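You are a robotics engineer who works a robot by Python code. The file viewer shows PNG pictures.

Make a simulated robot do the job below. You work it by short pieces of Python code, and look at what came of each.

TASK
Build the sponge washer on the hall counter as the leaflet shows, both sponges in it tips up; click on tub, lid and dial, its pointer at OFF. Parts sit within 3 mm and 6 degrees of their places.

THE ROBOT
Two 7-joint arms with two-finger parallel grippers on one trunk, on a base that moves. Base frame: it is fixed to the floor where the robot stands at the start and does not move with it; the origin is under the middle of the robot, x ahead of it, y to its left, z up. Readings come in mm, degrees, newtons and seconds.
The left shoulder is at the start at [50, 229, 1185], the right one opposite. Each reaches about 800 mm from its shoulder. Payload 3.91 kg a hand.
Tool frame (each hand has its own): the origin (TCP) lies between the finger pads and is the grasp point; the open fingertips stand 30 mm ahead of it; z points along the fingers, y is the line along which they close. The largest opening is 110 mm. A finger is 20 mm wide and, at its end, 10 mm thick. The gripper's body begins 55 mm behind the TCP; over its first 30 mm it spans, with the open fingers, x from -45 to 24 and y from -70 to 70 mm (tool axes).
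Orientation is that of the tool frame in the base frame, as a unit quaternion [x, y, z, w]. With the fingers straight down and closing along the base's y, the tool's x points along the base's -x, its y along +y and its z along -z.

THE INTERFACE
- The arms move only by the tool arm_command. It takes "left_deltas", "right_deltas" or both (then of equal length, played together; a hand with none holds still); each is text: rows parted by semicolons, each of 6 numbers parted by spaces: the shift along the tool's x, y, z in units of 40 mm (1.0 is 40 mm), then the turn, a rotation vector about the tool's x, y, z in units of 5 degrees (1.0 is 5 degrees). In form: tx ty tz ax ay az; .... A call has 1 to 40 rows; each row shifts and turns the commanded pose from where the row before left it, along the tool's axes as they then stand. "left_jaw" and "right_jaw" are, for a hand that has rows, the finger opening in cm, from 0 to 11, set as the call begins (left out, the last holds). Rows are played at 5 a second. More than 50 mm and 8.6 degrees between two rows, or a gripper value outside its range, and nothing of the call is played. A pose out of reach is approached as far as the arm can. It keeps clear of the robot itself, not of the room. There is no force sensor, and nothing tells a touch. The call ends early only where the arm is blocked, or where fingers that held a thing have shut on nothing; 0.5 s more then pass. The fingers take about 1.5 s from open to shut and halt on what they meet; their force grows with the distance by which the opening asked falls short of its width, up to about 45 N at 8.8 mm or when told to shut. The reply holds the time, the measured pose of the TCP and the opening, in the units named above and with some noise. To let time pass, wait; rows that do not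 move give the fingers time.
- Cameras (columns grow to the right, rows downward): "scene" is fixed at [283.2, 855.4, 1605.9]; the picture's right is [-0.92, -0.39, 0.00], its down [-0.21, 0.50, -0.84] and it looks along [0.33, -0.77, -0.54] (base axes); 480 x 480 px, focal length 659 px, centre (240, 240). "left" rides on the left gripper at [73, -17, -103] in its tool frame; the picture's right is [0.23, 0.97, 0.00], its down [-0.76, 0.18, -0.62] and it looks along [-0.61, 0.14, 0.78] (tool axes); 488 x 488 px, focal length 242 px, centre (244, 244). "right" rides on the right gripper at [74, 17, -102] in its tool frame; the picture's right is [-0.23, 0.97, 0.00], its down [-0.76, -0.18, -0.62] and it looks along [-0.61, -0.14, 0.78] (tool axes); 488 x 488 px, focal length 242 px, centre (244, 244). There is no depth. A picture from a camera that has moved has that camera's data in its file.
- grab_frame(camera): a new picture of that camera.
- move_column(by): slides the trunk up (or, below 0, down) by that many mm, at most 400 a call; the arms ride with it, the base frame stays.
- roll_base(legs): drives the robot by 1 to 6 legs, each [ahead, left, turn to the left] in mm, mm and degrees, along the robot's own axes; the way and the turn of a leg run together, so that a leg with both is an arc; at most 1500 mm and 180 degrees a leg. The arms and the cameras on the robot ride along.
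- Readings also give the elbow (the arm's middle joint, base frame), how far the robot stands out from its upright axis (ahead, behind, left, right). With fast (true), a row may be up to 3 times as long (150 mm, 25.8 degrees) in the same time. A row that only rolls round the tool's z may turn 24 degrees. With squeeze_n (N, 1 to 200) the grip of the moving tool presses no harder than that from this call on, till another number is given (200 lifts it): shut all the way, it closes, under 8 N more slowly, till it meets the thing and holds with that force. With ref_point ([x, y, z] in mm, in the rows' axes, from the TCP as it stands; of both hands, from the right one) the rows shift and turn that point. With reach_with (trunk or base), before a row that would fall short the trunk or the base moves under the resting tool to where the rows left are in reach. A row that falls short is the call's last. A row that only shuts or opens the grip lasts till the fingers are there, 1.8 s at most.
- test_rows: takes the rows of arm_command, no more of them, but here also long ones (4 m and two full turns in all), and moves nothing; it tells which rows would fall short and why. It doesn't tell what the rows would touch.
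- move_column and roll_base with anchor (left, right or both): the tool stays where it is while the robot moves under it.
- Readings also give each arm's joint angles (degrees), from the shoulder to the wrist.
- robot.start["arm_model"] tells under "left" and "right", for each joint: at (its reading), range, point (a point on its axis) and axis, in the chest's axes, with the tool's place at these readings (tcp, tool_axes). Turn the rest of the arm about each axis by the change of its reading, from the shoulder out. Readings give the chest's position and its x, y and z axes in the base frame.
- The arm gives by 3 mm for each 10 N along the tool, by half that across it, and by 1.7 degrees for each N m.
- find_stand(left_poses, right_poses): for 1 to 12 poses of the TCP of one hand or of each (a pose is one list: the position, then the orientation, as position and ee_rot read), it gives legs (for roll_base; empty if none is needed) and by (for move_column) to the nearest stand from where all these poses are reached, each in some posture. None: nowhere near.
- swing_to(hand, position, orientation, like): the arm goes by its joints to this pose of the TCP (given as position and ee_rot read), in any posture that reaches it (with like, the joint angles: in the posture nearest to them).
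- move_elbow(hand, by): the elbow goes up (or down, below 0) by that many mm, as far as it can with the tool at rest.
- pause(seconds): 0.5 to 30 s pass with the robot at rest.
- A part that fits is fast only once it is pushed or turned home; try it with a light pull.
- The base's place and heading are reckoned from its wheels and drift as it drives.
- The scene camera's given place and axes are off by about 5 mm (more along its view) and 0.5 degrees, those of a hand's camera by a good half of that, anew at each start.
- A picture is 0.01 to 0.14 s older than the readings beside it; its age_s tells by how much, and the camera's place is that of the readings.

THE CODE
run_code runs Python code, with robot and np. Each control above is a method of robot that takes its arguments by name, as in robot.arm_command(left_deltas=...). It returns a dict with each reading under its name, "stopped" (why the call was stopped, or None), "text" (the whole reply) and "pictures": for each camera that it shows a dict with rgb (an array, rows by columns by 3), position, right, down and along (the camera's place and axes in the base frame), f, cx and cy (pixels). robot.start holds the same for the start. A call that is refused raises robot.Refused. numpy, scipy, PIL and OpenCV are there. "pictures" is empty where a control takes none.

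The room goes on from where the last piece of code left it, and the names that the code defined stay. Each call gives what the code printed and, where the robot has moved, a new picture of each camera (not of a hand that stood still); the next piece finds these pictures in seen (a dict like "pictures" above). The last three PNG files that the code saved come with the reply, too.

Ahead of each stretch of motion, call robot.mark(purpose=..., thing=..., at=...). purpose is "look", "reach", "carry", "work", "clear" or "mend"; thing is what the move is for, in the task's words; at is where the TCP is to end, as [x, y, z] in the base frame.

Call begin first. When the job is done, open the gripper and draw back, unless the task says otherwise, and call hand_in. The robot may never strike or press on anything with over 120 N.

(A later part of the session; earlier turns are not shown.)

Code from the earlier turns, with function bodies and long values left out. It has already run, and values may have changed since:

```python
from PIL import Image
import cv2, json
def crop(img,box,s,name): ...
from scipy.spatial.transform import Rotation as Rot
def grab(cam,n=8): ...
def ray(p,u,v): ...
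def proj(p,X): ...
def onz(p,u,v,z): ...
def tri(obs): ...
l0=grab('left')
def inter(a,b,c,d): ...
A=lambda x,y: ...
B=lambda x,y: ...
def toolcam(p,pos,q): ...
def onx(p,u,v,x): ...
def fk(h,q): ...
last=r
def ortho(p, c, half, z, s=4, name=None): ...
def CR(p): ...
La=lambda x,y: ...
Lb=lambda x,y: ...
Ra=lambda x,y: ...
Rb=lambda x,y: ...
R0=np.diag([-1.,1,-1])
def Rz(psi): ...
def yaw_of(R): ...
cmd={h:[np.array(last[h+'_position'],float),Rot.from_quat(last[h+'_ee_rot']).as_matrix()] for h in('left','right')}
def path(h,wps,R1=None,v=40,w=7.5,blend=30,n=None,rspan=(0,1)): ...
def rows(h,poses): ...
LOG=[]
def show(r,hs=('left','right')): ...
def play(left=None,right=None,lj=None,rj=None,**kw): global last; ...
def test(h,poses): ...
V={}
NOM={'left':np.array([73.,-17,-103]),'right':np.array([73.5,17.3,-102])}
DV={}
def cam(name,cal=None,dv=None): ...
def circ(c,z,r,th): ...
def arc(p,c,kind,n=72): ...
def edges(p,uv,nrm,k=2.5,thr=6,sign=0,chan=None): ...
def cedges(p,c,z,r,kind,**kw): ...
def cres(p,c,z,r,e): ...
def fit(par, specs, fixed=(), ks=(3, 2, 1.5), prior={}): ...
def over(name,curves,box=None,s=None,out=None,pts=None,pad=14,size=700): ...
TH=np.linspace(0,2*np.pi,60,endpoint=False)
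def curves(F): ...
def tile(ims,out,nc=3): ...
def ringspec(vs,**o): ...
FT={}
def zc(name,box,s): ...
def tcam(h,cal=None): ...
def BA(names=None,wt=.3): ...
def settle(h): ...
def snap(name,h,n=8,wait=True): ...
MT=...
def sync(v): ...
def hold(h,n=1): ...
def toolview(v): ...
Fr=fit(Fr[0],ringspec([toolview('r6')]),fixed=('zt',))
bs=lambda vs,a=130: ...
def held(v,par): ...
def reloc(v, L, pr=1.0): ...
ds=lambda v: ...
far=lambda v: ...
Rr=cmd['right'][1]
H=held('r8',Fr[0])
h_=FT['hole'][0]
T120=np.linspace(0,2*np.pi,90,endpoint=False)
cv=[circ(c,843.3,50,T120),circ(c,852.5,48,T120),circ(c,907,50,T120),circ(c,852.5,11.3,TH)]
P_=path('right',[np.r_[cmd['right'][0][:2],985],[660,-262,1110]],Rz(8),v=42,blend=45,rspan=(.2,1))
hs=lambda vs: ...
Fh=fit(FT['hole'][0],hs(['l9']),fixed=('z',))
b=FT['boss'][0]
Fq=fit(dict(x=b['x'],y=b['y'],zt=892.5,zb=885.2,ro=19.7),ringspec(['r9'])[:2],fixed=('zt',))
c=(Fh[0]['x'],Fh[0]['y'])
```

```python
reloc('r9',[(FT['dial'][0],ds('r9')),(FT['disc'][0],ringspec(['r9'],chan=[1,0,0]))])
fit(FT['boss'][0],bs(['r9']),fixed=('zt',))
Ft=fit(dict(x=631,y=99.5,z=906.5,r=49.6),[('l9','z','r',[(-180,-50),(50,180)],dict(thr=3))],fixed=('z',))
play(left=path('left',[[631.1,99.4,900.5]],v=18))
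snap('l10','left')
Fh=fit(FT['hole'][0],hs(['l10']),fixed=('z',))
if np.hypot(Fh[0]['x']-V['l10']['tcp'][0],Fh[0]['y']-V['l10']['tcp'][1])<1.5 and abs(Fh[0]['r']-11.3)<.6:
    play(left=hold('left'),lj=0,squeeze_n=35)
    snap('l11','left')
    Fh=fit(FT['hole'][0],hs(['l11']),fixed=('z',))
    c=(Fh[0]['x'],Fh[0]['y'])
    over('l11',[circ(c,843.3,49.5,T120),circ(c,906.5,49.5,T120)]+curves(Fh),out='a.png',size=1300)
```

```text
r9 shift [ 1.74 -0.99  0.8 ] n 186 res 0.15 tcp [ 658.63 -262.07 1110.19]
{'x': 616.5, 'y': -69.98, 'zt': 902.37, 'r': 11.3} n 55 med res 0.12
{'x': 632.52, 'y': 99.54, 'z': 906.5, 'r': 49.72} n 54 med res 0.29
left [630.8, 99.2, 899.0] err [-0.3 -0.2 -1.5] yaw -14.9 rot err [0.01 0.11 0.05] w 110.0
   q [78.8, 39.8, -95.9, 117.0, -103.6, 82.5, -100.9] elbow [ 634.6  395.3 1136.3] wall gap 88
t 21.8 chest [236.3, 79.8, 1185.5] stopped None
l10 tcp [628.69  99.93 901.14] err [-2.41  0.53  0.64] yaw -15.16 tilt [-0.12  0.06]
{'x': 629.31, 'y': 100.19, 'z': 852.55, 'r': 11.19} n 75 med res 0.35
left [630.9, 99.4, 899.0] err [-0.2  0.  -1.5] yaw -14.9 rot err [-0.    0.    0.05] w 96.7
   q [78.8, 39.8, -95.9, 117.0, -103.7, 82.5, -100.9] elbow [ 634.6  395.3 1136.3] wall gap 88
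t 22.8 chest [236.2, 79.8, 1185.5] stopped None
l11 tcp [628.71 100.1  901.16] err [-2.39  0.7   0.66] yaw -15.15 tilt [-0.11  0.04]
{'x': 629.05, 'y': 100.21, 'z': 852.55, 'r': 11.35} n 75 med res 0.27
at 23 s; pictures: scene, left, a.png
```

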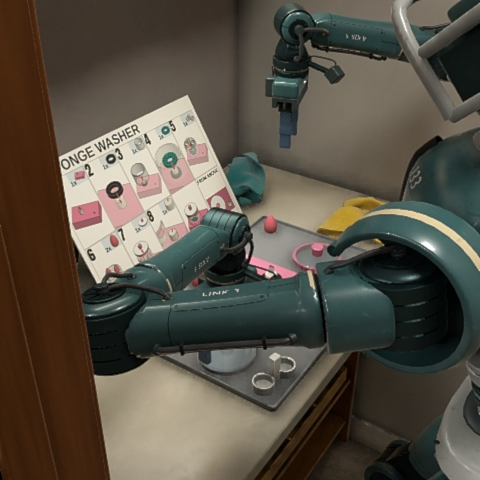

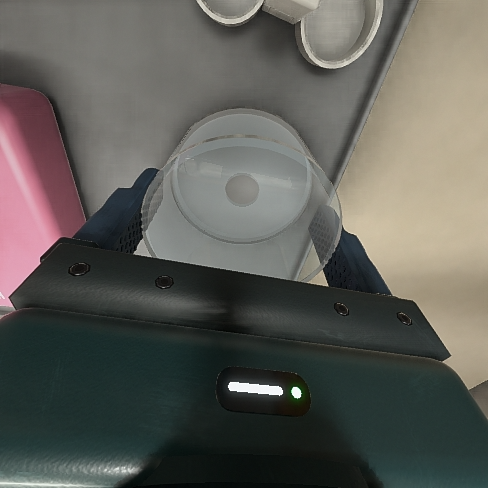

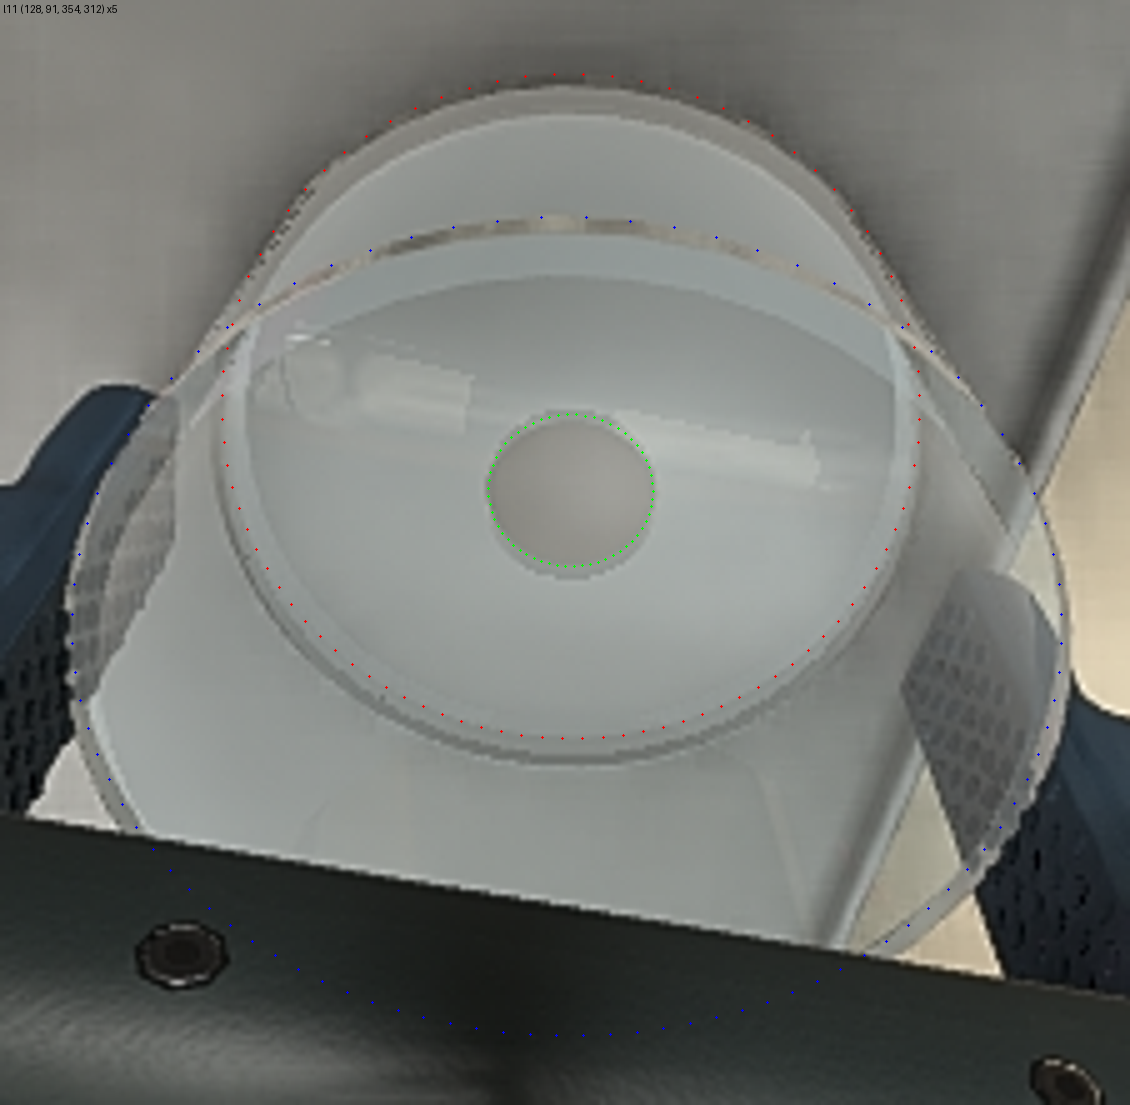

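```python
def T4(p,R): T=np.eye(4);T[:3,:3]=R;T[:3,3]=p;return T
inv=np.linalg.inv
cor=lambda v:T4(*V[v]['cmd'])@inv(T4(V[v]['tcp'],V[v]['R']))
K={}
for v in['r1','r2','r3','l1','l2','l3','l6','l7']:K[v]=np.eye(4)
for v in['r4','r5','r6']:K[v]=cor('r3')
for v in['r7','r8','r9']:K[v]=cor('r3')@cor('r6')
for v in['l9','l10','l11']:K[v]=cor('l7')
for v in sorted(K,key=lambda s:(s[0],int(s[1:]))):
    T=K[v]@T4(*V[v]['cmd']);V[v]['pure']=T
    print(v,T[:3,3],'cam-pure',V[v]['tcp']-T[:3,3],'rot',np.degrees(Rot.from_matrix(V[v]['R']@T[:3,:3].T).as_rotvec()),'DV',DV.get(v))
LK=[('right','r2'),('right','r3'),('right','r4'),('right','r5'),('right','r6'),('right','r7'),('right','r8'),('right','r8'),('right','r9'),('left','l9'),('left','l10'),('left','l11')]
for (c,r),(h,v) in zip(LOG,LK):
    T=K[v]@T4(*c[h]);f=fk(h,r[h+'_joint angles'])
    Cx=np.array(LOG[1][1]['chest axes']).T
    print(v,'read-pure',r[h+'_position']-T[:3,3],'rot',np.degrees(Rot.from_matrix(Rot.from_quat(r[h+'_ee_rot']).as_matrix()@T[:3,:3].T).as_rotvec()),'fk-pure',Cx@f[0]+[237.3,79,1185]-T[:3,3],np.degrees(Rot.from_matrix(Cx@f[1]@T[:3,:3].T).as_rotvec()),r['chest position'],r['robot x, y, heading'],r['trunk travel left (down, up)'])
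```

```text
l1 [ 652.6  108.8 1147.3] cam-pure [-0.17  0.94  0.31] rot [-0.02 -0.08  0.02] DV [ 0.24 -0.1   0.07]
l2 [ 652.6  108.8 1147.3] cam-pure [-0.12  1.02  0.64] rot [-0.02 -0.11 -0.  ] DV None
l3 [ 652.6  108.8 1147.3] cam-pure [-0.04  0.94  0.63] rot [-0.02 -0.1   0.01] DV [-0.16  0.05 -0.07]
l6 [ 652.6  108.8 1147.3] cam-pure [-0.03  0.93  0.63] rot [-0.01 -0.1  -0.  ] DV None
l7 [ 652.6  108.8 1147.3] cam-pure [0.07 0.93 0.64] rot [-0.02 -0.1   0.  ] DV None
l9 [630.68  98.72 951.4 ] cam-pure [ 0.75  1.15 -0.12] rot [ 0.01 -0.17 -0.07] DV None
l10 [630.58  98.54 899.9 ] cam-pure [-1.9   1.39  1.24] rot [ 0.04  0.02 -0.16] DV None
l11 [630.58  98.54 899.9 ] cam-pure [-1.87  1.57  1.26] rot [ 0.02  0.   -0.15] DV None
r1 [ 505.1 -148.9 1207.7] cam-pure [ 1.68  0.44 -0.9 ] rot [ 0.02 -0.01 -0.06] DV [-0.   -0.1   0.13]
r2 [ 690. -195. 1010.] cam-pure [ 0.72  0.62 -2.15] rot [ 0.22 -0.06 -0.14] DV [-0.48  0.4  -0.07]
r3 [ 720.5 -213.4  897. ] cam-pure [ 1.13 -0.17 -0.09] rot [ 0.11 -0.14 -0.22] DV [ 0.29 -0.54 -0.28]
r4 [ 664.13 -216.99  875.24] cam-pure [ 0.19 -1.04 -0.44] rot [0.03 0.06 0.13] DV [0.03 0.35 0.3 ]
r5 [ 664.13 -216.99  875.24] cam-pure [ 0.47 -0.08 -0.48] rot [0.13 0.05 0.03] DV None
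r6 [634.57 -92.03 966.07] cam-pure [ 1.72  0.61 -1.16] rot [0.12 0.01 0.09] DV [ 0.08 -0.06 -0.09]
r7 [614.78 -70.36 939.11] cam-pure [0.89 0.28 0.13] rot [0.09 0.   0.01] DV None
r8 [615.58 -70.55 917.31] cam-pure [ 0.7   1.14 -0.41] rot [0.1  0.03 0.12] DV [ 0.21 -0.24  0.6 ]
r9 [ 657.98 -262.35 1111.52] cam-pure [-1.08  1.27 -2.13] rot [ 0.17 -0.06 -0.12] DV [ 1.74 -0.99  0.8 ]
r2 read-pure [ 0.2  0.6 -1.5] rot [ 0.11 -0.01 -0.17] fk-pure [ 0.13  0.47 -3.05] [ 0.13 -0.02 -0.12] [237.6, 78.7, 1184.5] [235.3, 78.3, -15.6] [-405.0, 98.0]
r3 read-pure [ 2.7 -1.5 -2.5] rot [ 0.1  -0.13 -0.29] fk-pure [ 2.15 -1.3  -1.51] [ 0.1  -0.15 -0.18] [237.6, 78.6, 1184.5] [235.3, 78.3, -15.6] [-405.0, 98.0]
r4 read-pure [ 1.77 -1.11 -0.24] rot [0.14 0.08 0.07] fk-pure [ 0.75 -0.33 -0.93] [0.02 0.1  0.1 ] [237.5, 78.6, 1184.9] [235.3, 78.3, -15.6] [-405.0, 98.0]
r5 read-pure [ 2.07 -1.31 -0.34] rot [ 0.12 -0.03  0.07] fk-pure [ 0.77 -0.57 -1.19] [0.16 0.05 0.09] [237.7, 78.7, 1184.9] [235.3, 78.3, -15.6] [-405.0, 98.0]
r6 read-pure [ 0.83  0.93 -1.87] rot [0.14 0.08 0.07] fk-pure [ 1.87  0.53 -2.37] [ 0.09 -0.03  0.05] [237.7, 78.6, 1184.9] [235.3, 78.3, -15.6] [-405.0, 98.0]
r7 read-pure [ 2.32  0.46 -0.31] rot [ 0.12 -0.03  0.07] fk-pure [0.54 0.47 0.18] [0.08 0.09 0.13] [237.8, 78.7, 1184.8] [235.3, 78.3, -15.6] [-405.0, 98.0]
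r8 read-pure [-0.38  0.15 -0.61] rot [ 0.12 -0.03  0.07] fk-pure [ 0.86 -0.03  0.41] [ 0.15  0.08 -0.03] [237.6, 78.7, 1184.8] [235.3, 78.3, -15.6] [-405.0, 98.0]
r8 read-pure [-0.48  0.35 -0.51] rot [ 0.12 -0.03  0.07] fk-pure [0.37 0.28 0.46] [0.16 0.09 0.06] [237.7, 78.8, 1184.8] [235.3, 78.3, -15.6] [-405.0, 98.0]
r9 read-pure [-0.28  0.25 -2.02] rot [ 0.13 -0.22 -0.11] fk-pure [ 0.04  0.04 -1.3 ] [ 0.15 -0.1  -0.01] [236.2, 79.9, 1185.6] [235.3, 78.3, -15.6] [-405.0, 98.0]
l9 read-pure [ 1.52  0.88 -0.9 ] rot [-0.02 -0.1   0.06] fk-pure [0.8  1.1  0.55] [ 0.03 -0.08  0.06] [236.3, 79.8, 1185.5] [235.3, 78.3, -15.6] [-405.0, 98.0]
l10 read-pure [ 0.22  0.66 -0.9 ] rot [-0.    0.01  0.06] fk-pure [-0.12  0.82  0.  ] [ 0.09 -0.   -0.04] [236.3, 79.8, 1185.5] [235.3, 78.3, -15.6] [-405.0, 98.0]
l11 read-pure [ 0.32  0.86 -0.9 ] rot [-0.02 -0.1   0.06] fk-pure [0.2 0.8 0. ] [ 0.08 -0.1  -0.06] [236.2, 79.8, 1185.5] [235.3, 78.3, -15.6] [-405.0, 98.0]
at 23 s; pictures: none, as the robot has not moved
```

```python
G={}
for h,vs in[('right',['r1','r2','r3','r4','r6','r7','r8','r9']),('left',['l3','l9','l10'])]:
    Ps=[];Qs=[];Rs=[]
    for v in vs:
        T=V[v]['pure'];Ps.append(T[:3,3]);Qs.append(V[v]['tcp']);Rs.append(V[v]['R']@T[:3,:3].T)
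    for (c,r),(hh,v) in list(zip(LOG,LK))+[(LOG[2],('left','l3'))]:
        if hh!=h or v in('r3','r2','r5','l11'):continue
        T=K[v]@T4(*c[h]);f=fk(h,r[h+'_joint angles'])
        Ps+=[T[:3,3]]*2;Qs+=[r[h+'_position'],Cx@f[0]+[237.3,79,1185]];Rs+=[Rot.from_quat(r[h+'_ee_rot']).as_matrix()@T[:3,:3].T,Cx@f[1]@T[:3,:3].T]
    Rg=Rot.from_matrix(Rs).mean().as_matrix();tg=np.mean(np.array(Qs)-np.array(Ps)@Rg.T,0);G[h]=T4(tg,Rg)
def setpose(p,t,R):
    M=R@MT[p['h']];p.update(tcp=np.array(t),R=np.array(R),position=t+R@NOM[p['h']],right=M[:,0],down=M[:,1],along=M[:,2])
for v in K:
    T=G[V[v]['h']]@V[v]['pure'];setpose(V[v],T[:3,3],T[:3,:3])
for h,v in[('left','l11'),('right','r9')]:cmd[h]=[V[v]['tcp'].copy(),V[v]['R'].copy()];print(cmd[h][0],yaw_of(cmd[h][1]),np.degrees(cmd[h][1][:2,2]))
DV.clear()
def snap(name,h,n=8,wait=True):
    if wait:settle(h)
    p=grab(h,n);p['h']=h
    if h!='scene':
        R=CR(p)@MT[h].T;t=p['position']-R@NOM[h];p['w']=last[h+'_gripper_width'];p['read']=(t,R)
        f=fk(h,last[h+'_joint angles'])
        print(name,'cmd',cmd[h][0],'cam err',t-cmd[h][0],'rot',np.degrees(Rot.from_matrix(R@cmd[h][1].T).as_rotvec()),'fk err',Cx@f[0]+[237.3,79,1185]-cmd[h][0])
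        setpose(p,*cmd[h])
    V[name]=p;DV.pop(name,None);return p
FT['boss']=fit(FT['boss'][0],bs(['l1','r1','r6','r9'])+far('r7'))
FT['dial']=fit(FT['dial'][0],[(v,'zt','r','all',dict(sign=-1)) for v in['l1','r1','r2','r6','r7','r9']]+[('l9','zt','r',[(-100,100)],dict(sign=-1))])
FT['disc']=fit(FT['disc'][0],ringspec(['l1','r1','r6','r7','r8','r9'],chan=[1,0,0])+[('l9','zb','ro','near',dict(sign=1,chan=[1,0,0]))])
FT['hole']=fit(FT['hole'][0],hs(['l1','r1','l9','l10']))
FT['ring3']=fit(dict(Fq[0],x=616.4,y=-69.9),ringspec(['r9'])[:2]+ringspec(['l9'])[:2])
BA()
for n in FT: FT[n]=fit(FT[n][0],FT[n][1],ks=(1.5,))
BA()
im=V['l11']['rgb'][165:215,217:267];im=(im-im.mean((0,1)))*5+128
Image.fromarray(im.clip(0,255).astype(np.uint8)).resize((900,900),Image.BICUBIC).save('a.png')
```

```text
[630.87  99.5  899.91] -15.007152109231644 [-0.04  0.03]
[ 658.72 -262.37 1110.46] 7.926438095243632 [ 0.02 -0.  ]
{'x': 615.98, 'y': -70.17, 'zt': 901.45, 'r': 11.19} n 240 med res 0.25
{'x': 722.01, 'y': 8.5, 'zt': 857.59, 'r': 14.29} n 475 med res 0.25
{'x': 755.71, 'y': 77.98, 'zt': 847.82, 'zb': 842.67, 'ro': 27.79, 'ri': 11.86} n 684 med res 0.25
{'x': 630.34, 'y': 99.62, 'z': 853.13, 'r': 11.11} n 292 med res 0.37
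{'x': 615.68, 'y': -70.46, 'zt': 892.85, 'zb': 884.6, 'ro': 19.56} n 96 med res 0.11
finger res [-0.16  0.25 -0.19  0.43  0.08 -0.08 -0.14 -0.2   0.23  0.01  0.36 -0.61
 -0.52  0.18 -0.   -0.24  0.15 -0.02  0.25  0.1  -0.08  0.36] half width 9.62481684301028
ring {'x': 719.97, 'y': -213.52, 'zt': 850.26, 'zb': 842.82, 'ro': 19.77, 'ri': 11.64} 0.10
dial {'x': 722.06, 'y': 8.24, 'zt': 857.82, 'r': 14.21} 0.13
boss {'x': 616.16, 'y': -70.23, 'zt': 901.55, 'r': 11.08} 0.15
disc {'x': 756.04, 'y': 77.44, 'zt': 848.06, 'zb': 842.94, 'ro': 27.77, 'ri': 11.69} 0.16
hole {'x': 631.05, 'y': 99.39, 'z': 851.95, 'r': 11.22} 0.21
ring2 {'x': 665.24, 'y': -216.35, 'zt': 850.12, 'zb': 842.96, 'ro': 19.81, 'ri': 11.46} 0.08
ring3 {'x': 616.03, 'y': -70.48, 'zt': 892.98, 'zb': 884.59, 'ro': 19.52} 0.12
pin [ 686.02 -112.02  893.37] [-0.49  0.25  0.28  0.14  0.32 -0.9  -0.09  0.27]
off [690.98 -88.53 885.  ] [ 0.04 -0.08 -0.04  0.12  0.01 -0.  ]
{'left': array([ 0.18,  1.52, -2.03, -0.15, -0.12,  0.  ]), 'right': array([ 0.  ,  1.42, -0.44, -0.05,  0.18,  0.17]), 'scene': array([-0., -0.,  0., -0., -0.,  0.])} sd [0.24 0.23 0.28 0.06 0.06 0.05 0.19 0.18 0.26 0.05 0.05 0.05]
{'l1': [-0.2, -0.3, 0.1], 'l10': [-0.2, -0.3, -0.0], 'l3': [-0.0, 0.1, -0.2], 'l9': [0.3, 0.1, 0.0], 'r1': [0.2, -0.2, 0.2], 'r2': [-0.8, 0.5, -0.4], 'r3': [0.7, -0.3, -0.4], 'r4': [-0.0, -0.4, 0.4], 'r6': [0.3, -0.1, -0.4], 'r7': [-0.2, 0.2, 0.2], 'r8': [-0.0, 0.4, 0.3], 'r9': [-0.2, 0.0, 0.1]}
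{'x': 720.0, 'y': -213.54, 'zt': 850.18, 'zb': 842.82, 'ro': 19.79, 'ri': 11.63} n 351 med res 0.12
{'x': 722.02, 'y': 8.23, 'zt': 857.83, 'r': 14.21} n 476 med res 0.13
{'x': 616.16, 'y': -70.22, 'zt': 901.55, 'r': 11.09} n 241 med res 0.13
{'x': 756.03, 'y': 77.39, 'zt': 848.09, 'zb': 842.98, 'ro': 27.78, 'ri': 11.68} n 687 med res 0.13
{'x': 631.03, 'y': 99.4, 'z': 851.99, 'r': 11.23} n 292 med res 0.22
{'x': 665.24, 'y': -216.36, 'zt': 850.12, 'zb': 842.92, 'ro': 19.8, 'ri': 11.48} n 350 med res 0.12
{'x': 616.04, 'y': -70.49, 'zt': 892.98, 'zb': 884.57, 'ro': 19.52} n 96 med res 0.12
finger res [-0.15  0.25 -0.19  0.43  0.08 -0.07 -0.14 -0.19  0.23  0.01  0.36 -0.62
 -0.52  0.19  0.   -0.26  0.15 -0.03  0.25  0.11 -0.08  0.37] half width 9.624739749928915
ring {'x': 719.99, 'y': -213.54, 'zt': 850.18, 'zb': 842.82, 'ro': 19.79, 'ri': 11.63} 0.12
dial {'x': 722.01, 'y': 8.23, 'zt': 857.82, 'r': 14.21} 0.13
boss {'x': 616.16, 'y': -70.23, 'zt': 901.56, 'r': 11.09} 0.13
disc {'x': 755.97, 'y': 77.38, 'zt': 848.11, 'zb': 843.02, 'ro': 27.78, 'ri': 11.65} 0.14
hole {'x': 630.99, 'y': 99.39, 'z': 852.05, 'r': 11.22} 0.22
ring2 {'x': 665.23, 'y': -216.35, 'zt': 850.16, 'zb': 842.96, 'ro': 19.8, 'ri': 11.48} 0.11
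ring3 {'x': 616.02, 'y': -70.49, 'zt': 892.99, 'zb': 884.57, 'ro': 19.52} 0.13
pin [ 686.   -112.02  893.38] [-0.49  0.25  0.28  0.14  0.33 -0.91 -0.09  0.27]
off [690.97 -88.54 885.  ] [ 0.04 -0.07 -0.04  0.12  0.01 -0.01]
{'left': array([ 0.15,  1.52, -2.04, -0.14, -0.12, -0.  ]), 'right': array([-0.  ,  1.42, -0.44, -0.05,  0.18,  0.17]), 'scene': array([ 0.,  0., -0.,  0.,  0., -0.])} sd [0.24 0.23 0.28 0.06 0.06 0.05 0.19 0.18 0.26 0.05 0.05 0.05]
{'l1': [-0.2, -0.3, 0.1], 'l10': [-0.1, -0.3, -0.0], 'l3': [-0.0, 0.2, -0.2], 'l9': [0.3, 0.1, 0.0], 'r1': [0.2, -0.2, 0.2], 'r2': [-0.8, 0.5, -0.4], 'r3': [0.7, -0.3, -0.4], 'r4': [-0.0, -0.4, 0.4], 'r6': [0.3, -0.1, -0.4], 'r7': [-0.2, 0.2, 0.2], 'r8': [-0.0, 0.5, 0.3], 'r9': [-0.2, 0.0, 0.2]}
at 23 s; pictures: a.png
```

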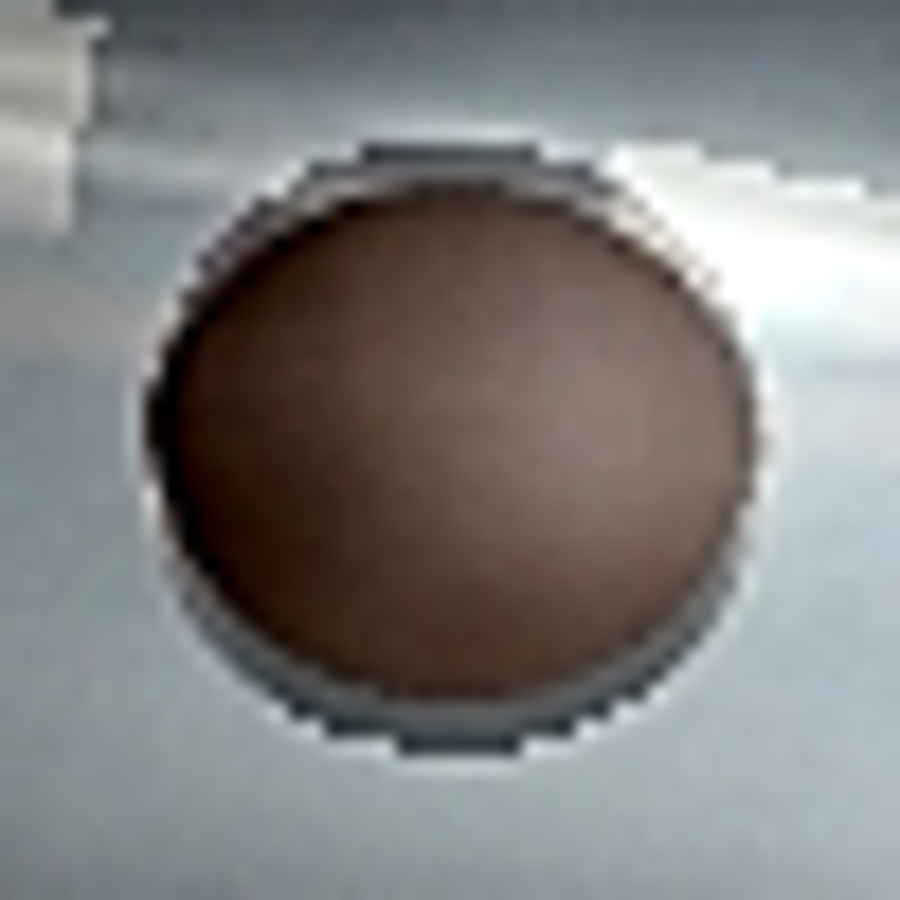

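```python
hs2=lambda v:[(v,'zt','r','near',dict(sign=1,chan=[-1,.5,.5],thr=1)),(v,'zb','r',[(-180,-110),(110,180)],dict(sign=1,chan=[-1,.5,.5],thr=1))]
Fh=fit(dict(x=0,y=0,zt=-46,zb=-50,r=11.6),hs2(toolview('l11')),fixed=('zt','zb'))
robot.mark(purpose='carry',thing='tub',at=[616.1,-70.3,942])
tx,ty=616.15,-70.25
P_=path('left',[[630.9,99.5,995],[tx,ty,995],[tx,ty,958]],Rz(-15),v=30,blend=32)
print(test('left',P_))
play(left=P_)
snap('l12','left');snap('r12','right',wait=False);DV['r12']=DV['r9']
H=held('l12',Fh[0])
cv=curves(FT['boss'])+[H(-46,11.6),H(-50,11.6)]+curves(FT['ring3'])[:1]
tile([over('l12',cv),over('r12',cv)],'a.png')
```

```text
{'x': 0.54, 'y': 0.15, 'zt': -46.0, 'zb': -50.0, 'r': 11.81} n 59 med res 0.12
every row is in reach
left [613.9, -69.8, 958.8] err [-2.25  0.45  0.8 ] yaw -14.9 rot err [-0.   -0.    0.05] w 96.7
   q [84.9, 8.5, -90.9, 93.5, -95.2, 88.8, -94.4] elbow [ 649.3  228.3 1157. ] wall gap 250
t 25.6 chest [236.3, 79.8, 1185.5] stopped None
l12 cmd [616.15 -70.25 958.  ] cam err [-2.21  0.62  0.55] rot [ 0.    0.04 -0.05] fk err [-1.02  0.53  0.4 ]
r12 cmd [ 658.72 -262.37 1110.46] cam err [-1.72  1.3  -1.18] rot [ 0.06 -0.06 -0.13] fk err [-0.22  0.47  0.53]
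at 26 s; pictures: scene, left, a.png
```

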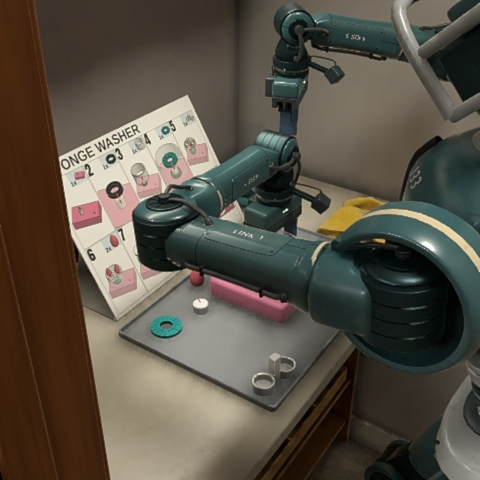

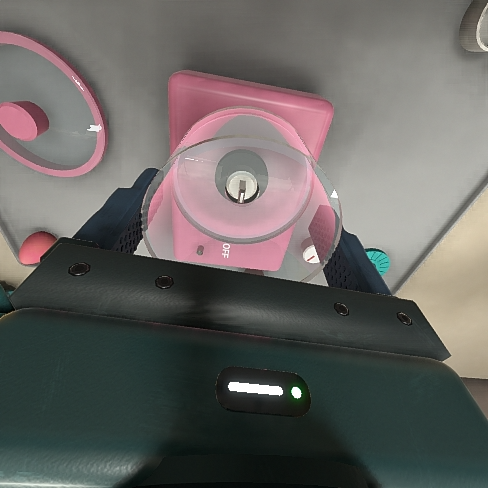

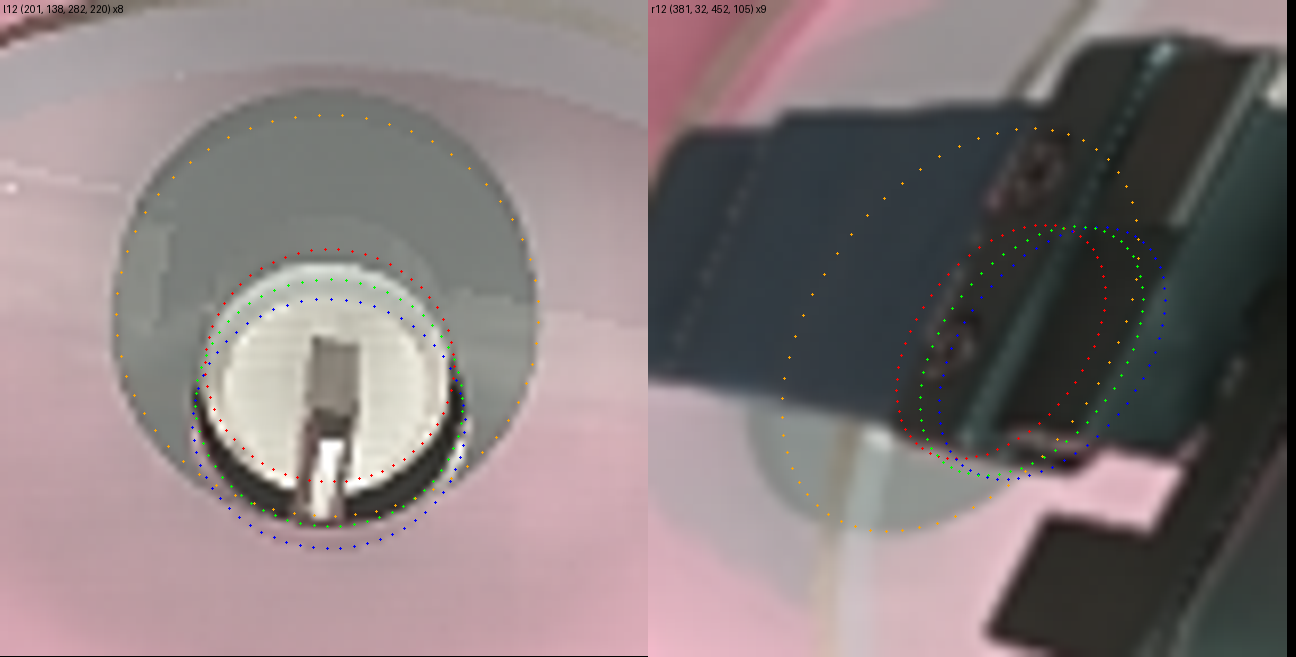

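```python
t=reloc('l12',[(FT['boss'][0],bs(['l12'],160)),(FT['ring3'][0],ringspec(['l12'],chan=[1,0,0])[:2])])
Fh2=fit(Fh[0],[(toolview('l12'),'zt','r','near',dict(sign=-1)),('l12t','zb','r',[(-165,-110),(110,165)],dict(sign=1))],fixed=('zt','zb'))
hc=t+V['l12']['R']@R0@[Fh2[0]['x'],Fh2[0]['y'],-50];print('hole',hc,'boss',FT['boss'][0])
```

```text
l12 shift [ 0.07  0.29 -2.24] n 127 res 0.21 tcp [616.22 -69.96 955.76]
{'x': 0.46, 'y': 0.17, 'zt': -46.0, 'zb': -50.0, 'r': 11.75} n 49 med res 0.18
hole [616.71 -69.93 905.76] boss {'x': np.float64(616.1563134358285), 'y': np.float64(-70.23053229099159), 'zt': np.float64(901.5557383022233), 'r': np.float64(11.08744277321961)}
at 26 s; pictures: none, as the robot has not moved
```

```python
DV['l12']=np.array([0,0,.4])
Fa=fit(FT['boss'][0],bs(['l12'],160),fixed=('zt',))
Fb=fit(dict(FT['ring3'][0],zt=892,zb=884.8),ringspec(['l12'],chan=[1,0,0])[:2],fixed=('zt','zb'))
print(onz(cam('l12'),226,251,885))
tile([over('l12',curves(Fa)+curves(Fb)),over('l12',[np.array([[686.3,-112,893],[691,-88.5,885]])]+curves(FT['dial'])+curves(FT['disc']),size=900)],'a.png')
```

```text
{'x': 617.5, 'y': -70.62, 'zt': 901.56, 'r': 11.14} n 67 med res 0.12
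{'x': 617.18, 'y': -70.82, 'zt': 892.0, 'zb': 884.8, 'ro': 20.17} n 63 med res 0.12
[692.53 -88.93 885.  ]
at 26 s; pictures: a.png
```

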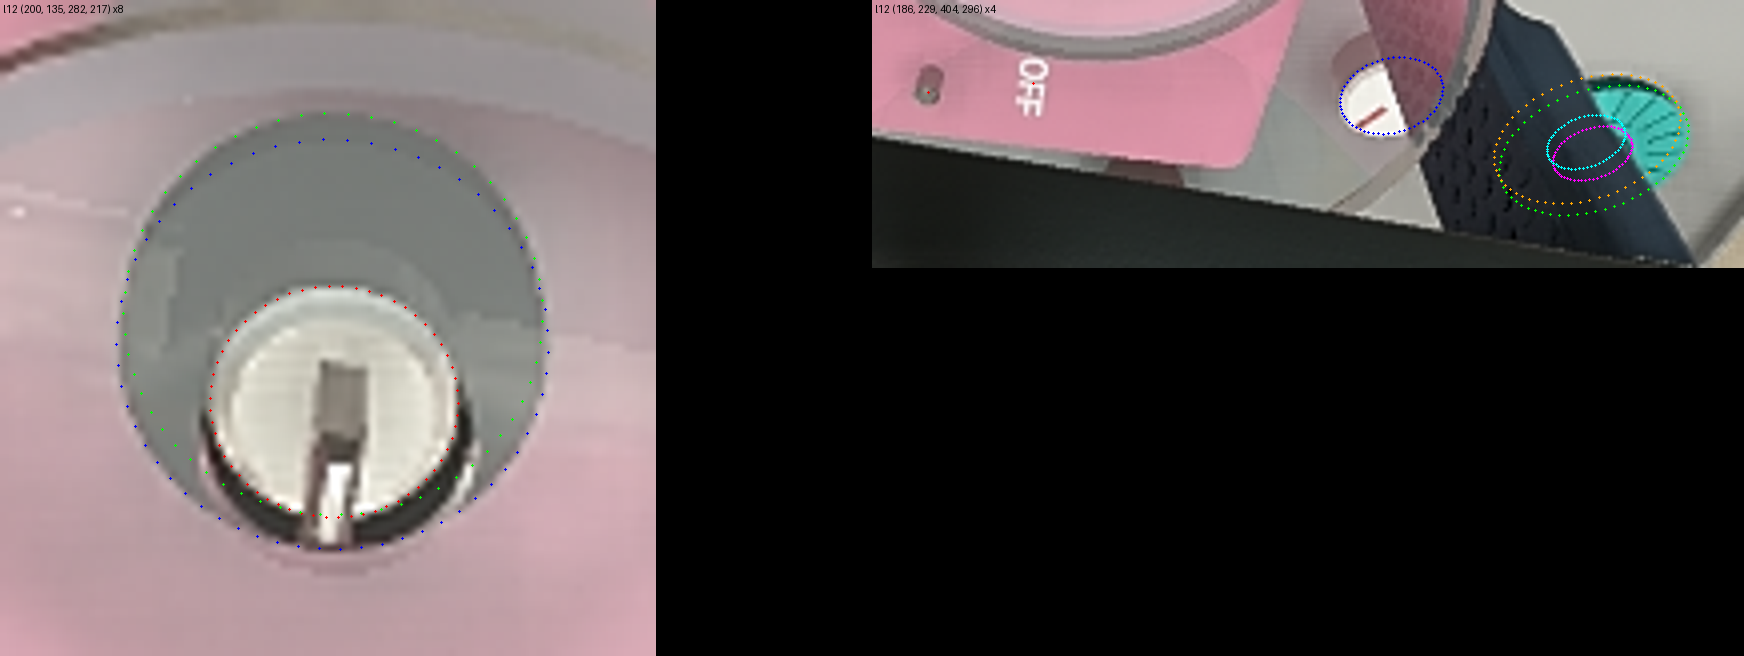

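```python
c=cmd['left'][0]+[.65,-.5,0];Rl=cmd['left'][1]
play(left=[(np.r_[c[:2],z],Rl) for z in(956.5,954,951,947.5,944,942)])
snap('l13','left')
Fa=fit(Fa[0],bs(['l13'],160),fixed=('zt',))
if last['left_position'][2]<946.5:
    robot.mark(purpose='work',thing='tub',at=[616.1,-70.3,942])
    play(left=[(np.r_[c[:2],z],Rl) for z in(939.5,937,934.5,934.5)])
    snap('l14','left');snap('r14','right',wait=False);snap('s14','scene',wait=False)
    tile([zc(v,(190,140,290,290),6) for v in('l13','l14')],'a.png')
```

```text
left [616.2, -70.9, 943.4] err [-0.6  -0.15  1.4 ] yaw -14.9 rot err [-0.   -0.    0.05] w 96.7
   q [83.5, 8.4, -92.0, 92.7, -96.5, 87.4, -94.8] elbow [ 646.7  226.2 1152.7] wall gap 252
t 27.2 chest [236.1, 79.9, 1185.5] stopped None
l13 cmd [616.8  -70.75 942.  ] cam err [-2.35  2.15  0.88] rot [0.03 0.09 0.09] fk err [-0.26  0.43  1.24]
{'x': 616.18, 'y': -70.38, 'zt': 901.56, 'r': 11.0} n 67 med res 0.10
left [616.7, -70.1, 941.1] err [-0.1   0.65  6.6 ] yaw -14.9 rot err [-0.   -0.    0.05] w 96.7
   q [83.4, 8.2, -92.1, 92.4, -96.6, 87.3, -95.0] elbow [ 649.6  227.7 1145.6] wall gap 250
t 28.1 chest [235.3, 79.9, 1184.5] stopped None
l14 cmd [616.8  -70.75 934.5 ] cam err [-1.11  1.1   6.51] rot [ 0.13  0.07 -0.  ] fk err [-0.06 -0.57  7.5 ]
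r14 cmd [ 658.72 -262.37 1110.46] cam err [-1.73  0.9   0.29] rot [-0.12 -0.16 -0.11] fk err [-0.77  0.17 -0.32]
at 28 s; pictures: scene, left, a.png
```

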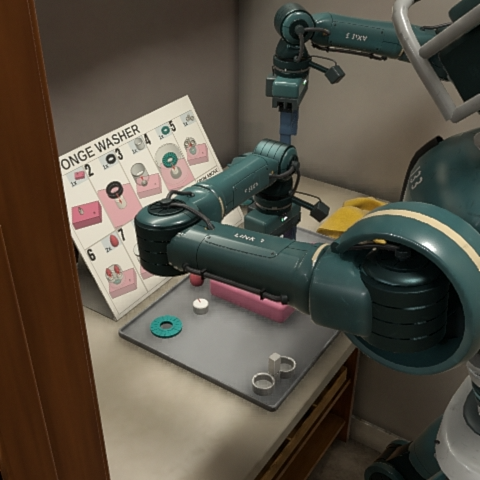

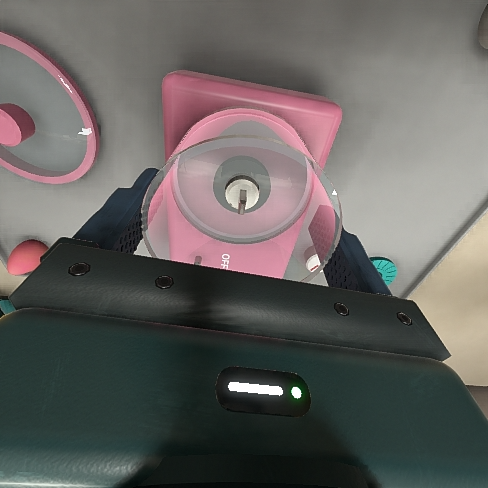

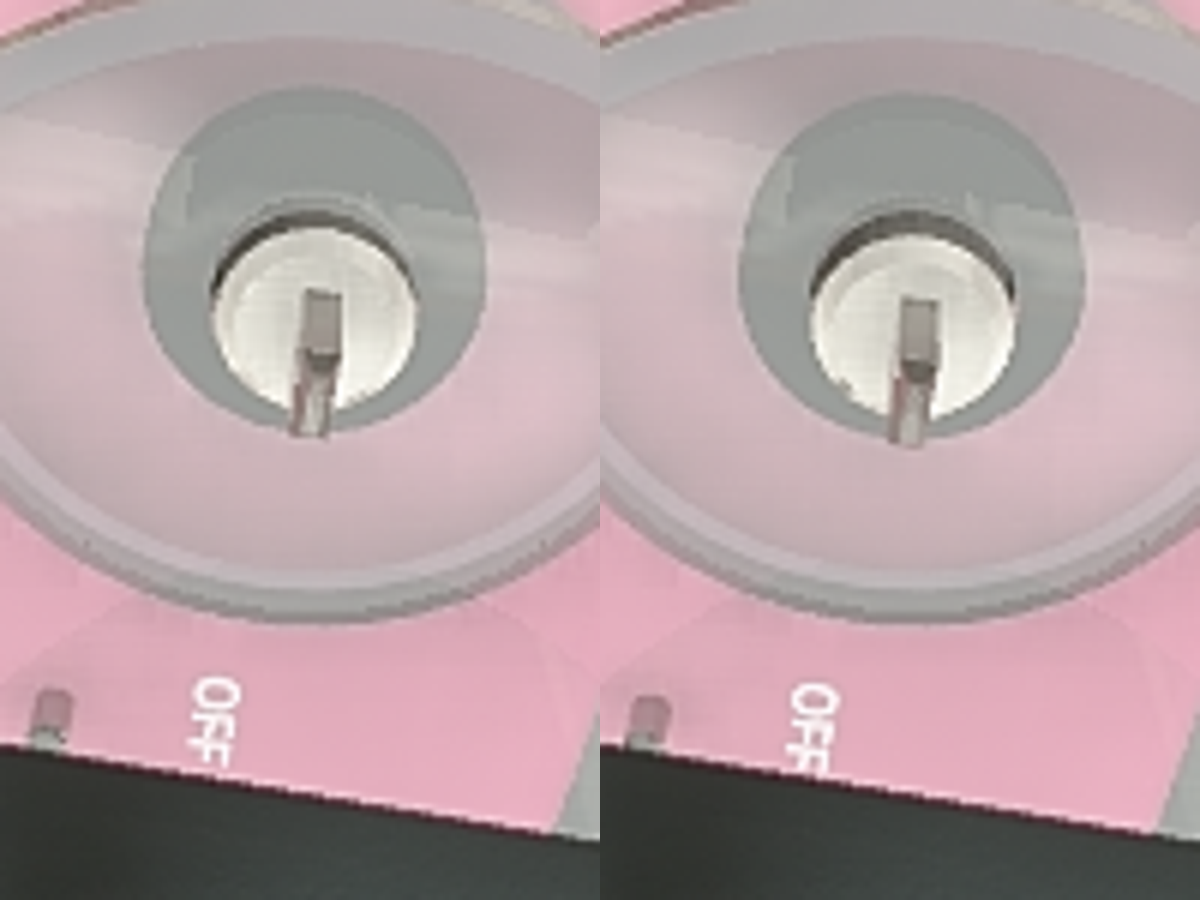

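```python
play(left=[(np.r_[c[:2],z],Rl) for z in(938.5,942,945)])
snap('l15','left');snap('r15','right',wait=False);snap('s15','scene',wait=False)
def shift(a,b,box):
    A_,B_=[cv2.GaussianBlur(V[v]['rgb'][box[1]:box[3],box[0]:box[2]].mean(2).astype(np.float32),(0,0),.8) for v in(a,b)]
    W=np.eye(2,3,dtype=np.float32)
    try:cc,W=cv2.findTransformECC(A_,B_,W,cv2.MOTION_TRANSLATION,(3,100,1e-6),None,1)
    except Exception as e:return None
    return W[:,2],round(cc,3)
for a,b in[('l13','l14'),('l14','l15')]:print(a,b,'boss',shift(a,b,(228,182,256,216)),'OFF',shift(a,b,(215,247,237,265)),'lid',shift(a,b,(0,95,45,155)),'base edge',shift(a,b,(155,60,195,95)))
print('r pin',shift('r14','r15',(325,130,385,165)),'scene',shift('s14','s15',(205,280,300,325)))
tile([zc(v,(190,140,290,290),6) for v in('l14','l15')],'a.png')
```

```text
left [617.0, -69.8, 941.4] err [ 0.2   0.95 -3.6 ] yaw -14.9 rot err [0.13 0.1  0.05] w 96.7
   q [83.5, 8.5, -92.0, 92.8, -96.4, 87.4, -94.8] elbow [ 649.3  229.1 1147.7] wall gap 249
t 29.0 chest [238.3, 77.4, 1184.7] stopped None
l15 cmd [616.8  -70.75 945.  ] cam err [ 0.98  1.34 -4.17] rot [ 0.17  0.13 -0.11] fk err [-0.49  1.02 -1.75]
r15 cmd [ 658.72 -262.37 1110.46] cam err [-0.19  0.03  0.2 ] rot [-0.01 -0.18 -0.09] fk err [-0.68  0.56  0.53]
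l13 l14 boss (array([-0.39,  1.29], dtype=float32), 0.914) OFF (array([-0.22,  1.11], dtype=float32), 0.737) lid (array([-1.38,  0.95], dtype=float32), 0.948) base edge (array([-0.87,  0.57], dtype=float32), 0.996)
l14 l15 boss (array([-0.05, -0.01], dtype=float32), 0.996) OFF (array([-0.04, -0.04], dtype=float32), 0.984) lid (array([0.16, 0.09], dtype=float32), 0.994) base edge (array([-0.16, -0.18], dtype=float32), 0.979)
r pin (array([ 1.05, -0.45], dtype=float32), 0.925) scene (array([-0.51, -0.2 ], dtype=float32), 0.98)
at 29 s; pictures: scene, a.png
```

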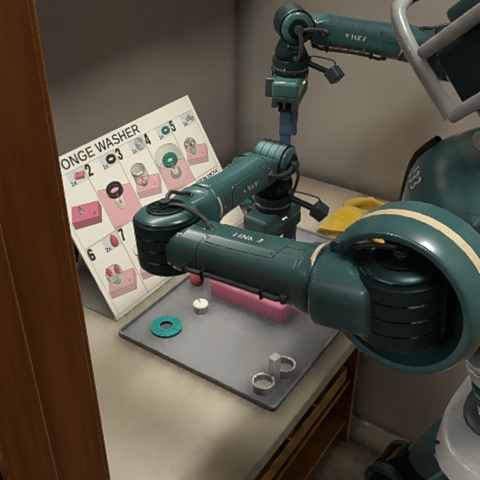

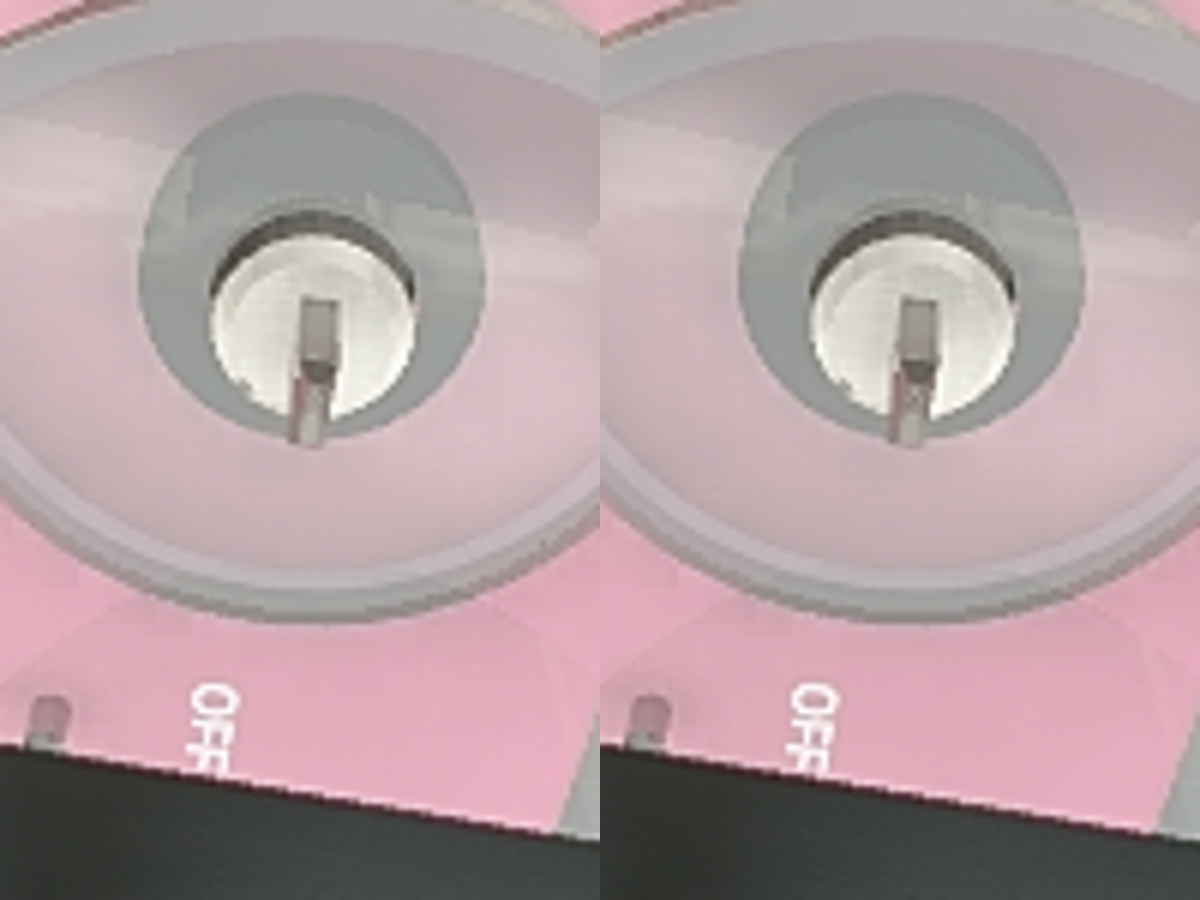

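```python
robot.mark(purpose='clear',thing='tub',at=[616.8,-70.5,995])
play(left=hold('left'),lj=110)
P_=path('left',[np.r_[c[:2],1005],[756,77.4,985],[756,77.4,900]],Rz(-15),v=40,blend=25)
for p_,_ in P_:print(p_)
print(test('left',P_))
k=next(i for i,(p_,_) in enumerate(P_) if p_[2]>990)+1
play(left=P_[:k])
robot.mark(purpose='reach',thing='teal scrub disc',at=[756,77.4,874])
play(left=P_[k:],lj=72)
snap('l16','left');snap('r16','right',wait=False)
Fd=fit(FT['disc'][0],ringspec(['l16'],chan=[1,0,0]),fixed=('zt',))
reloc('l16',[(FT['dial'][0],ds('l16')),(FT['disc'][0],ringspec(['l16'],chan=[1,0,0]))])
reloc('r16',[(FT['dial'][0],ds('r16'))])
b=FT['boss'][0];c0=(b['x'],b['y'])
tile([over('l16',curves(FT['disc'])),over('r16',[circ(c0,948.3,50,T120),circ(c0,948.3,46,T120),circ(c0,884.8,50,T120)]+curves(FT['boss']))],'a.png')
```

```text
left [615.7, -71.1, 945.4] err [-1.1  -0.35  0.4 ] yaw -14.9 rot err [0.14 0.21 0.07] w 110.0
   q [83.7, 8.4, -91.8, 92.6, -96.1, 87.7, -94.9] elbow [ 650.1  227.8 1147.7] wall gap 250
t 29.8 chest [236.4, 77.7, 1183.9] stopped None
[616.8  -70.75 952.68]
[616.8  -70.75 975.73]
[ 630.2   -56.49 1002.71]
[656.38 -28.62 999.31]
[682.56  -0.76 995.55]
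[708.73  27.09 991.79]
[734.91  54.95 988.03]
[755.3   76.65 969.06]
[756.    77.4  930.73]
[756.    77.4  907.68]
[756.   77.4 900. ]
every row is in reach
left [629.9, -55.7, 1002.0] err [-0.3   0.79 -0.71] yaw -14.9 rot err [0.03 0.23 0.07] w 110.0
   q [88.9, 11.4, -87.3, 94.2, -90.7, 92.6, -96.6] elbow [ 652.8  244.4 1179.8] wall gap 233
t 30.9 chest [236.5, 77.7, 1183.8] stopped None
left [756.3, 78.5, 897.9] err [ 0.3  1.1 -2.1] yaw -15.1 rot err [ 0.14  0.21 -0.06] w 71.8
   q [79.0, 31.6, -91.7, 87.0, -98.9, 82.4, -123.4] elbow [ 646.1  352.  1131.2] wall gap 129
t 32.8 chest [236.5, 77.7, 1183.9] stopped None
l16 cmd [756.   77.4 900. ] cam err [-0.64  2.64 -1.56] rot [ 0.28  0.19 -0.22] fk err [ 0.41  1.43 -2.26]
r16 cmd [ 658.72 -262.37 1110.46] cam err [-1.77  0.42  0.23] rot [ 0.02 -0.13 -0.06] fk err [-0.4  -0.24  0.54]
{'x': 757.09, 'y': 76.51, 'zt': 848.11, 'zb': 841.78, 'ro': 28.33, 'ri': 12.23} n 117 med res 0.12
l16 shift [ 0.14  0.8  -2.27] n 185 res 0.33 tcp [756.14  78.2  897.73]
r16 shift [-0.1   0.17 -0.  ] n 75 res 0.11 tcp [ 658.62 -262.2  1110.46]
at 33 s; pictures: scene, left, a.png
```

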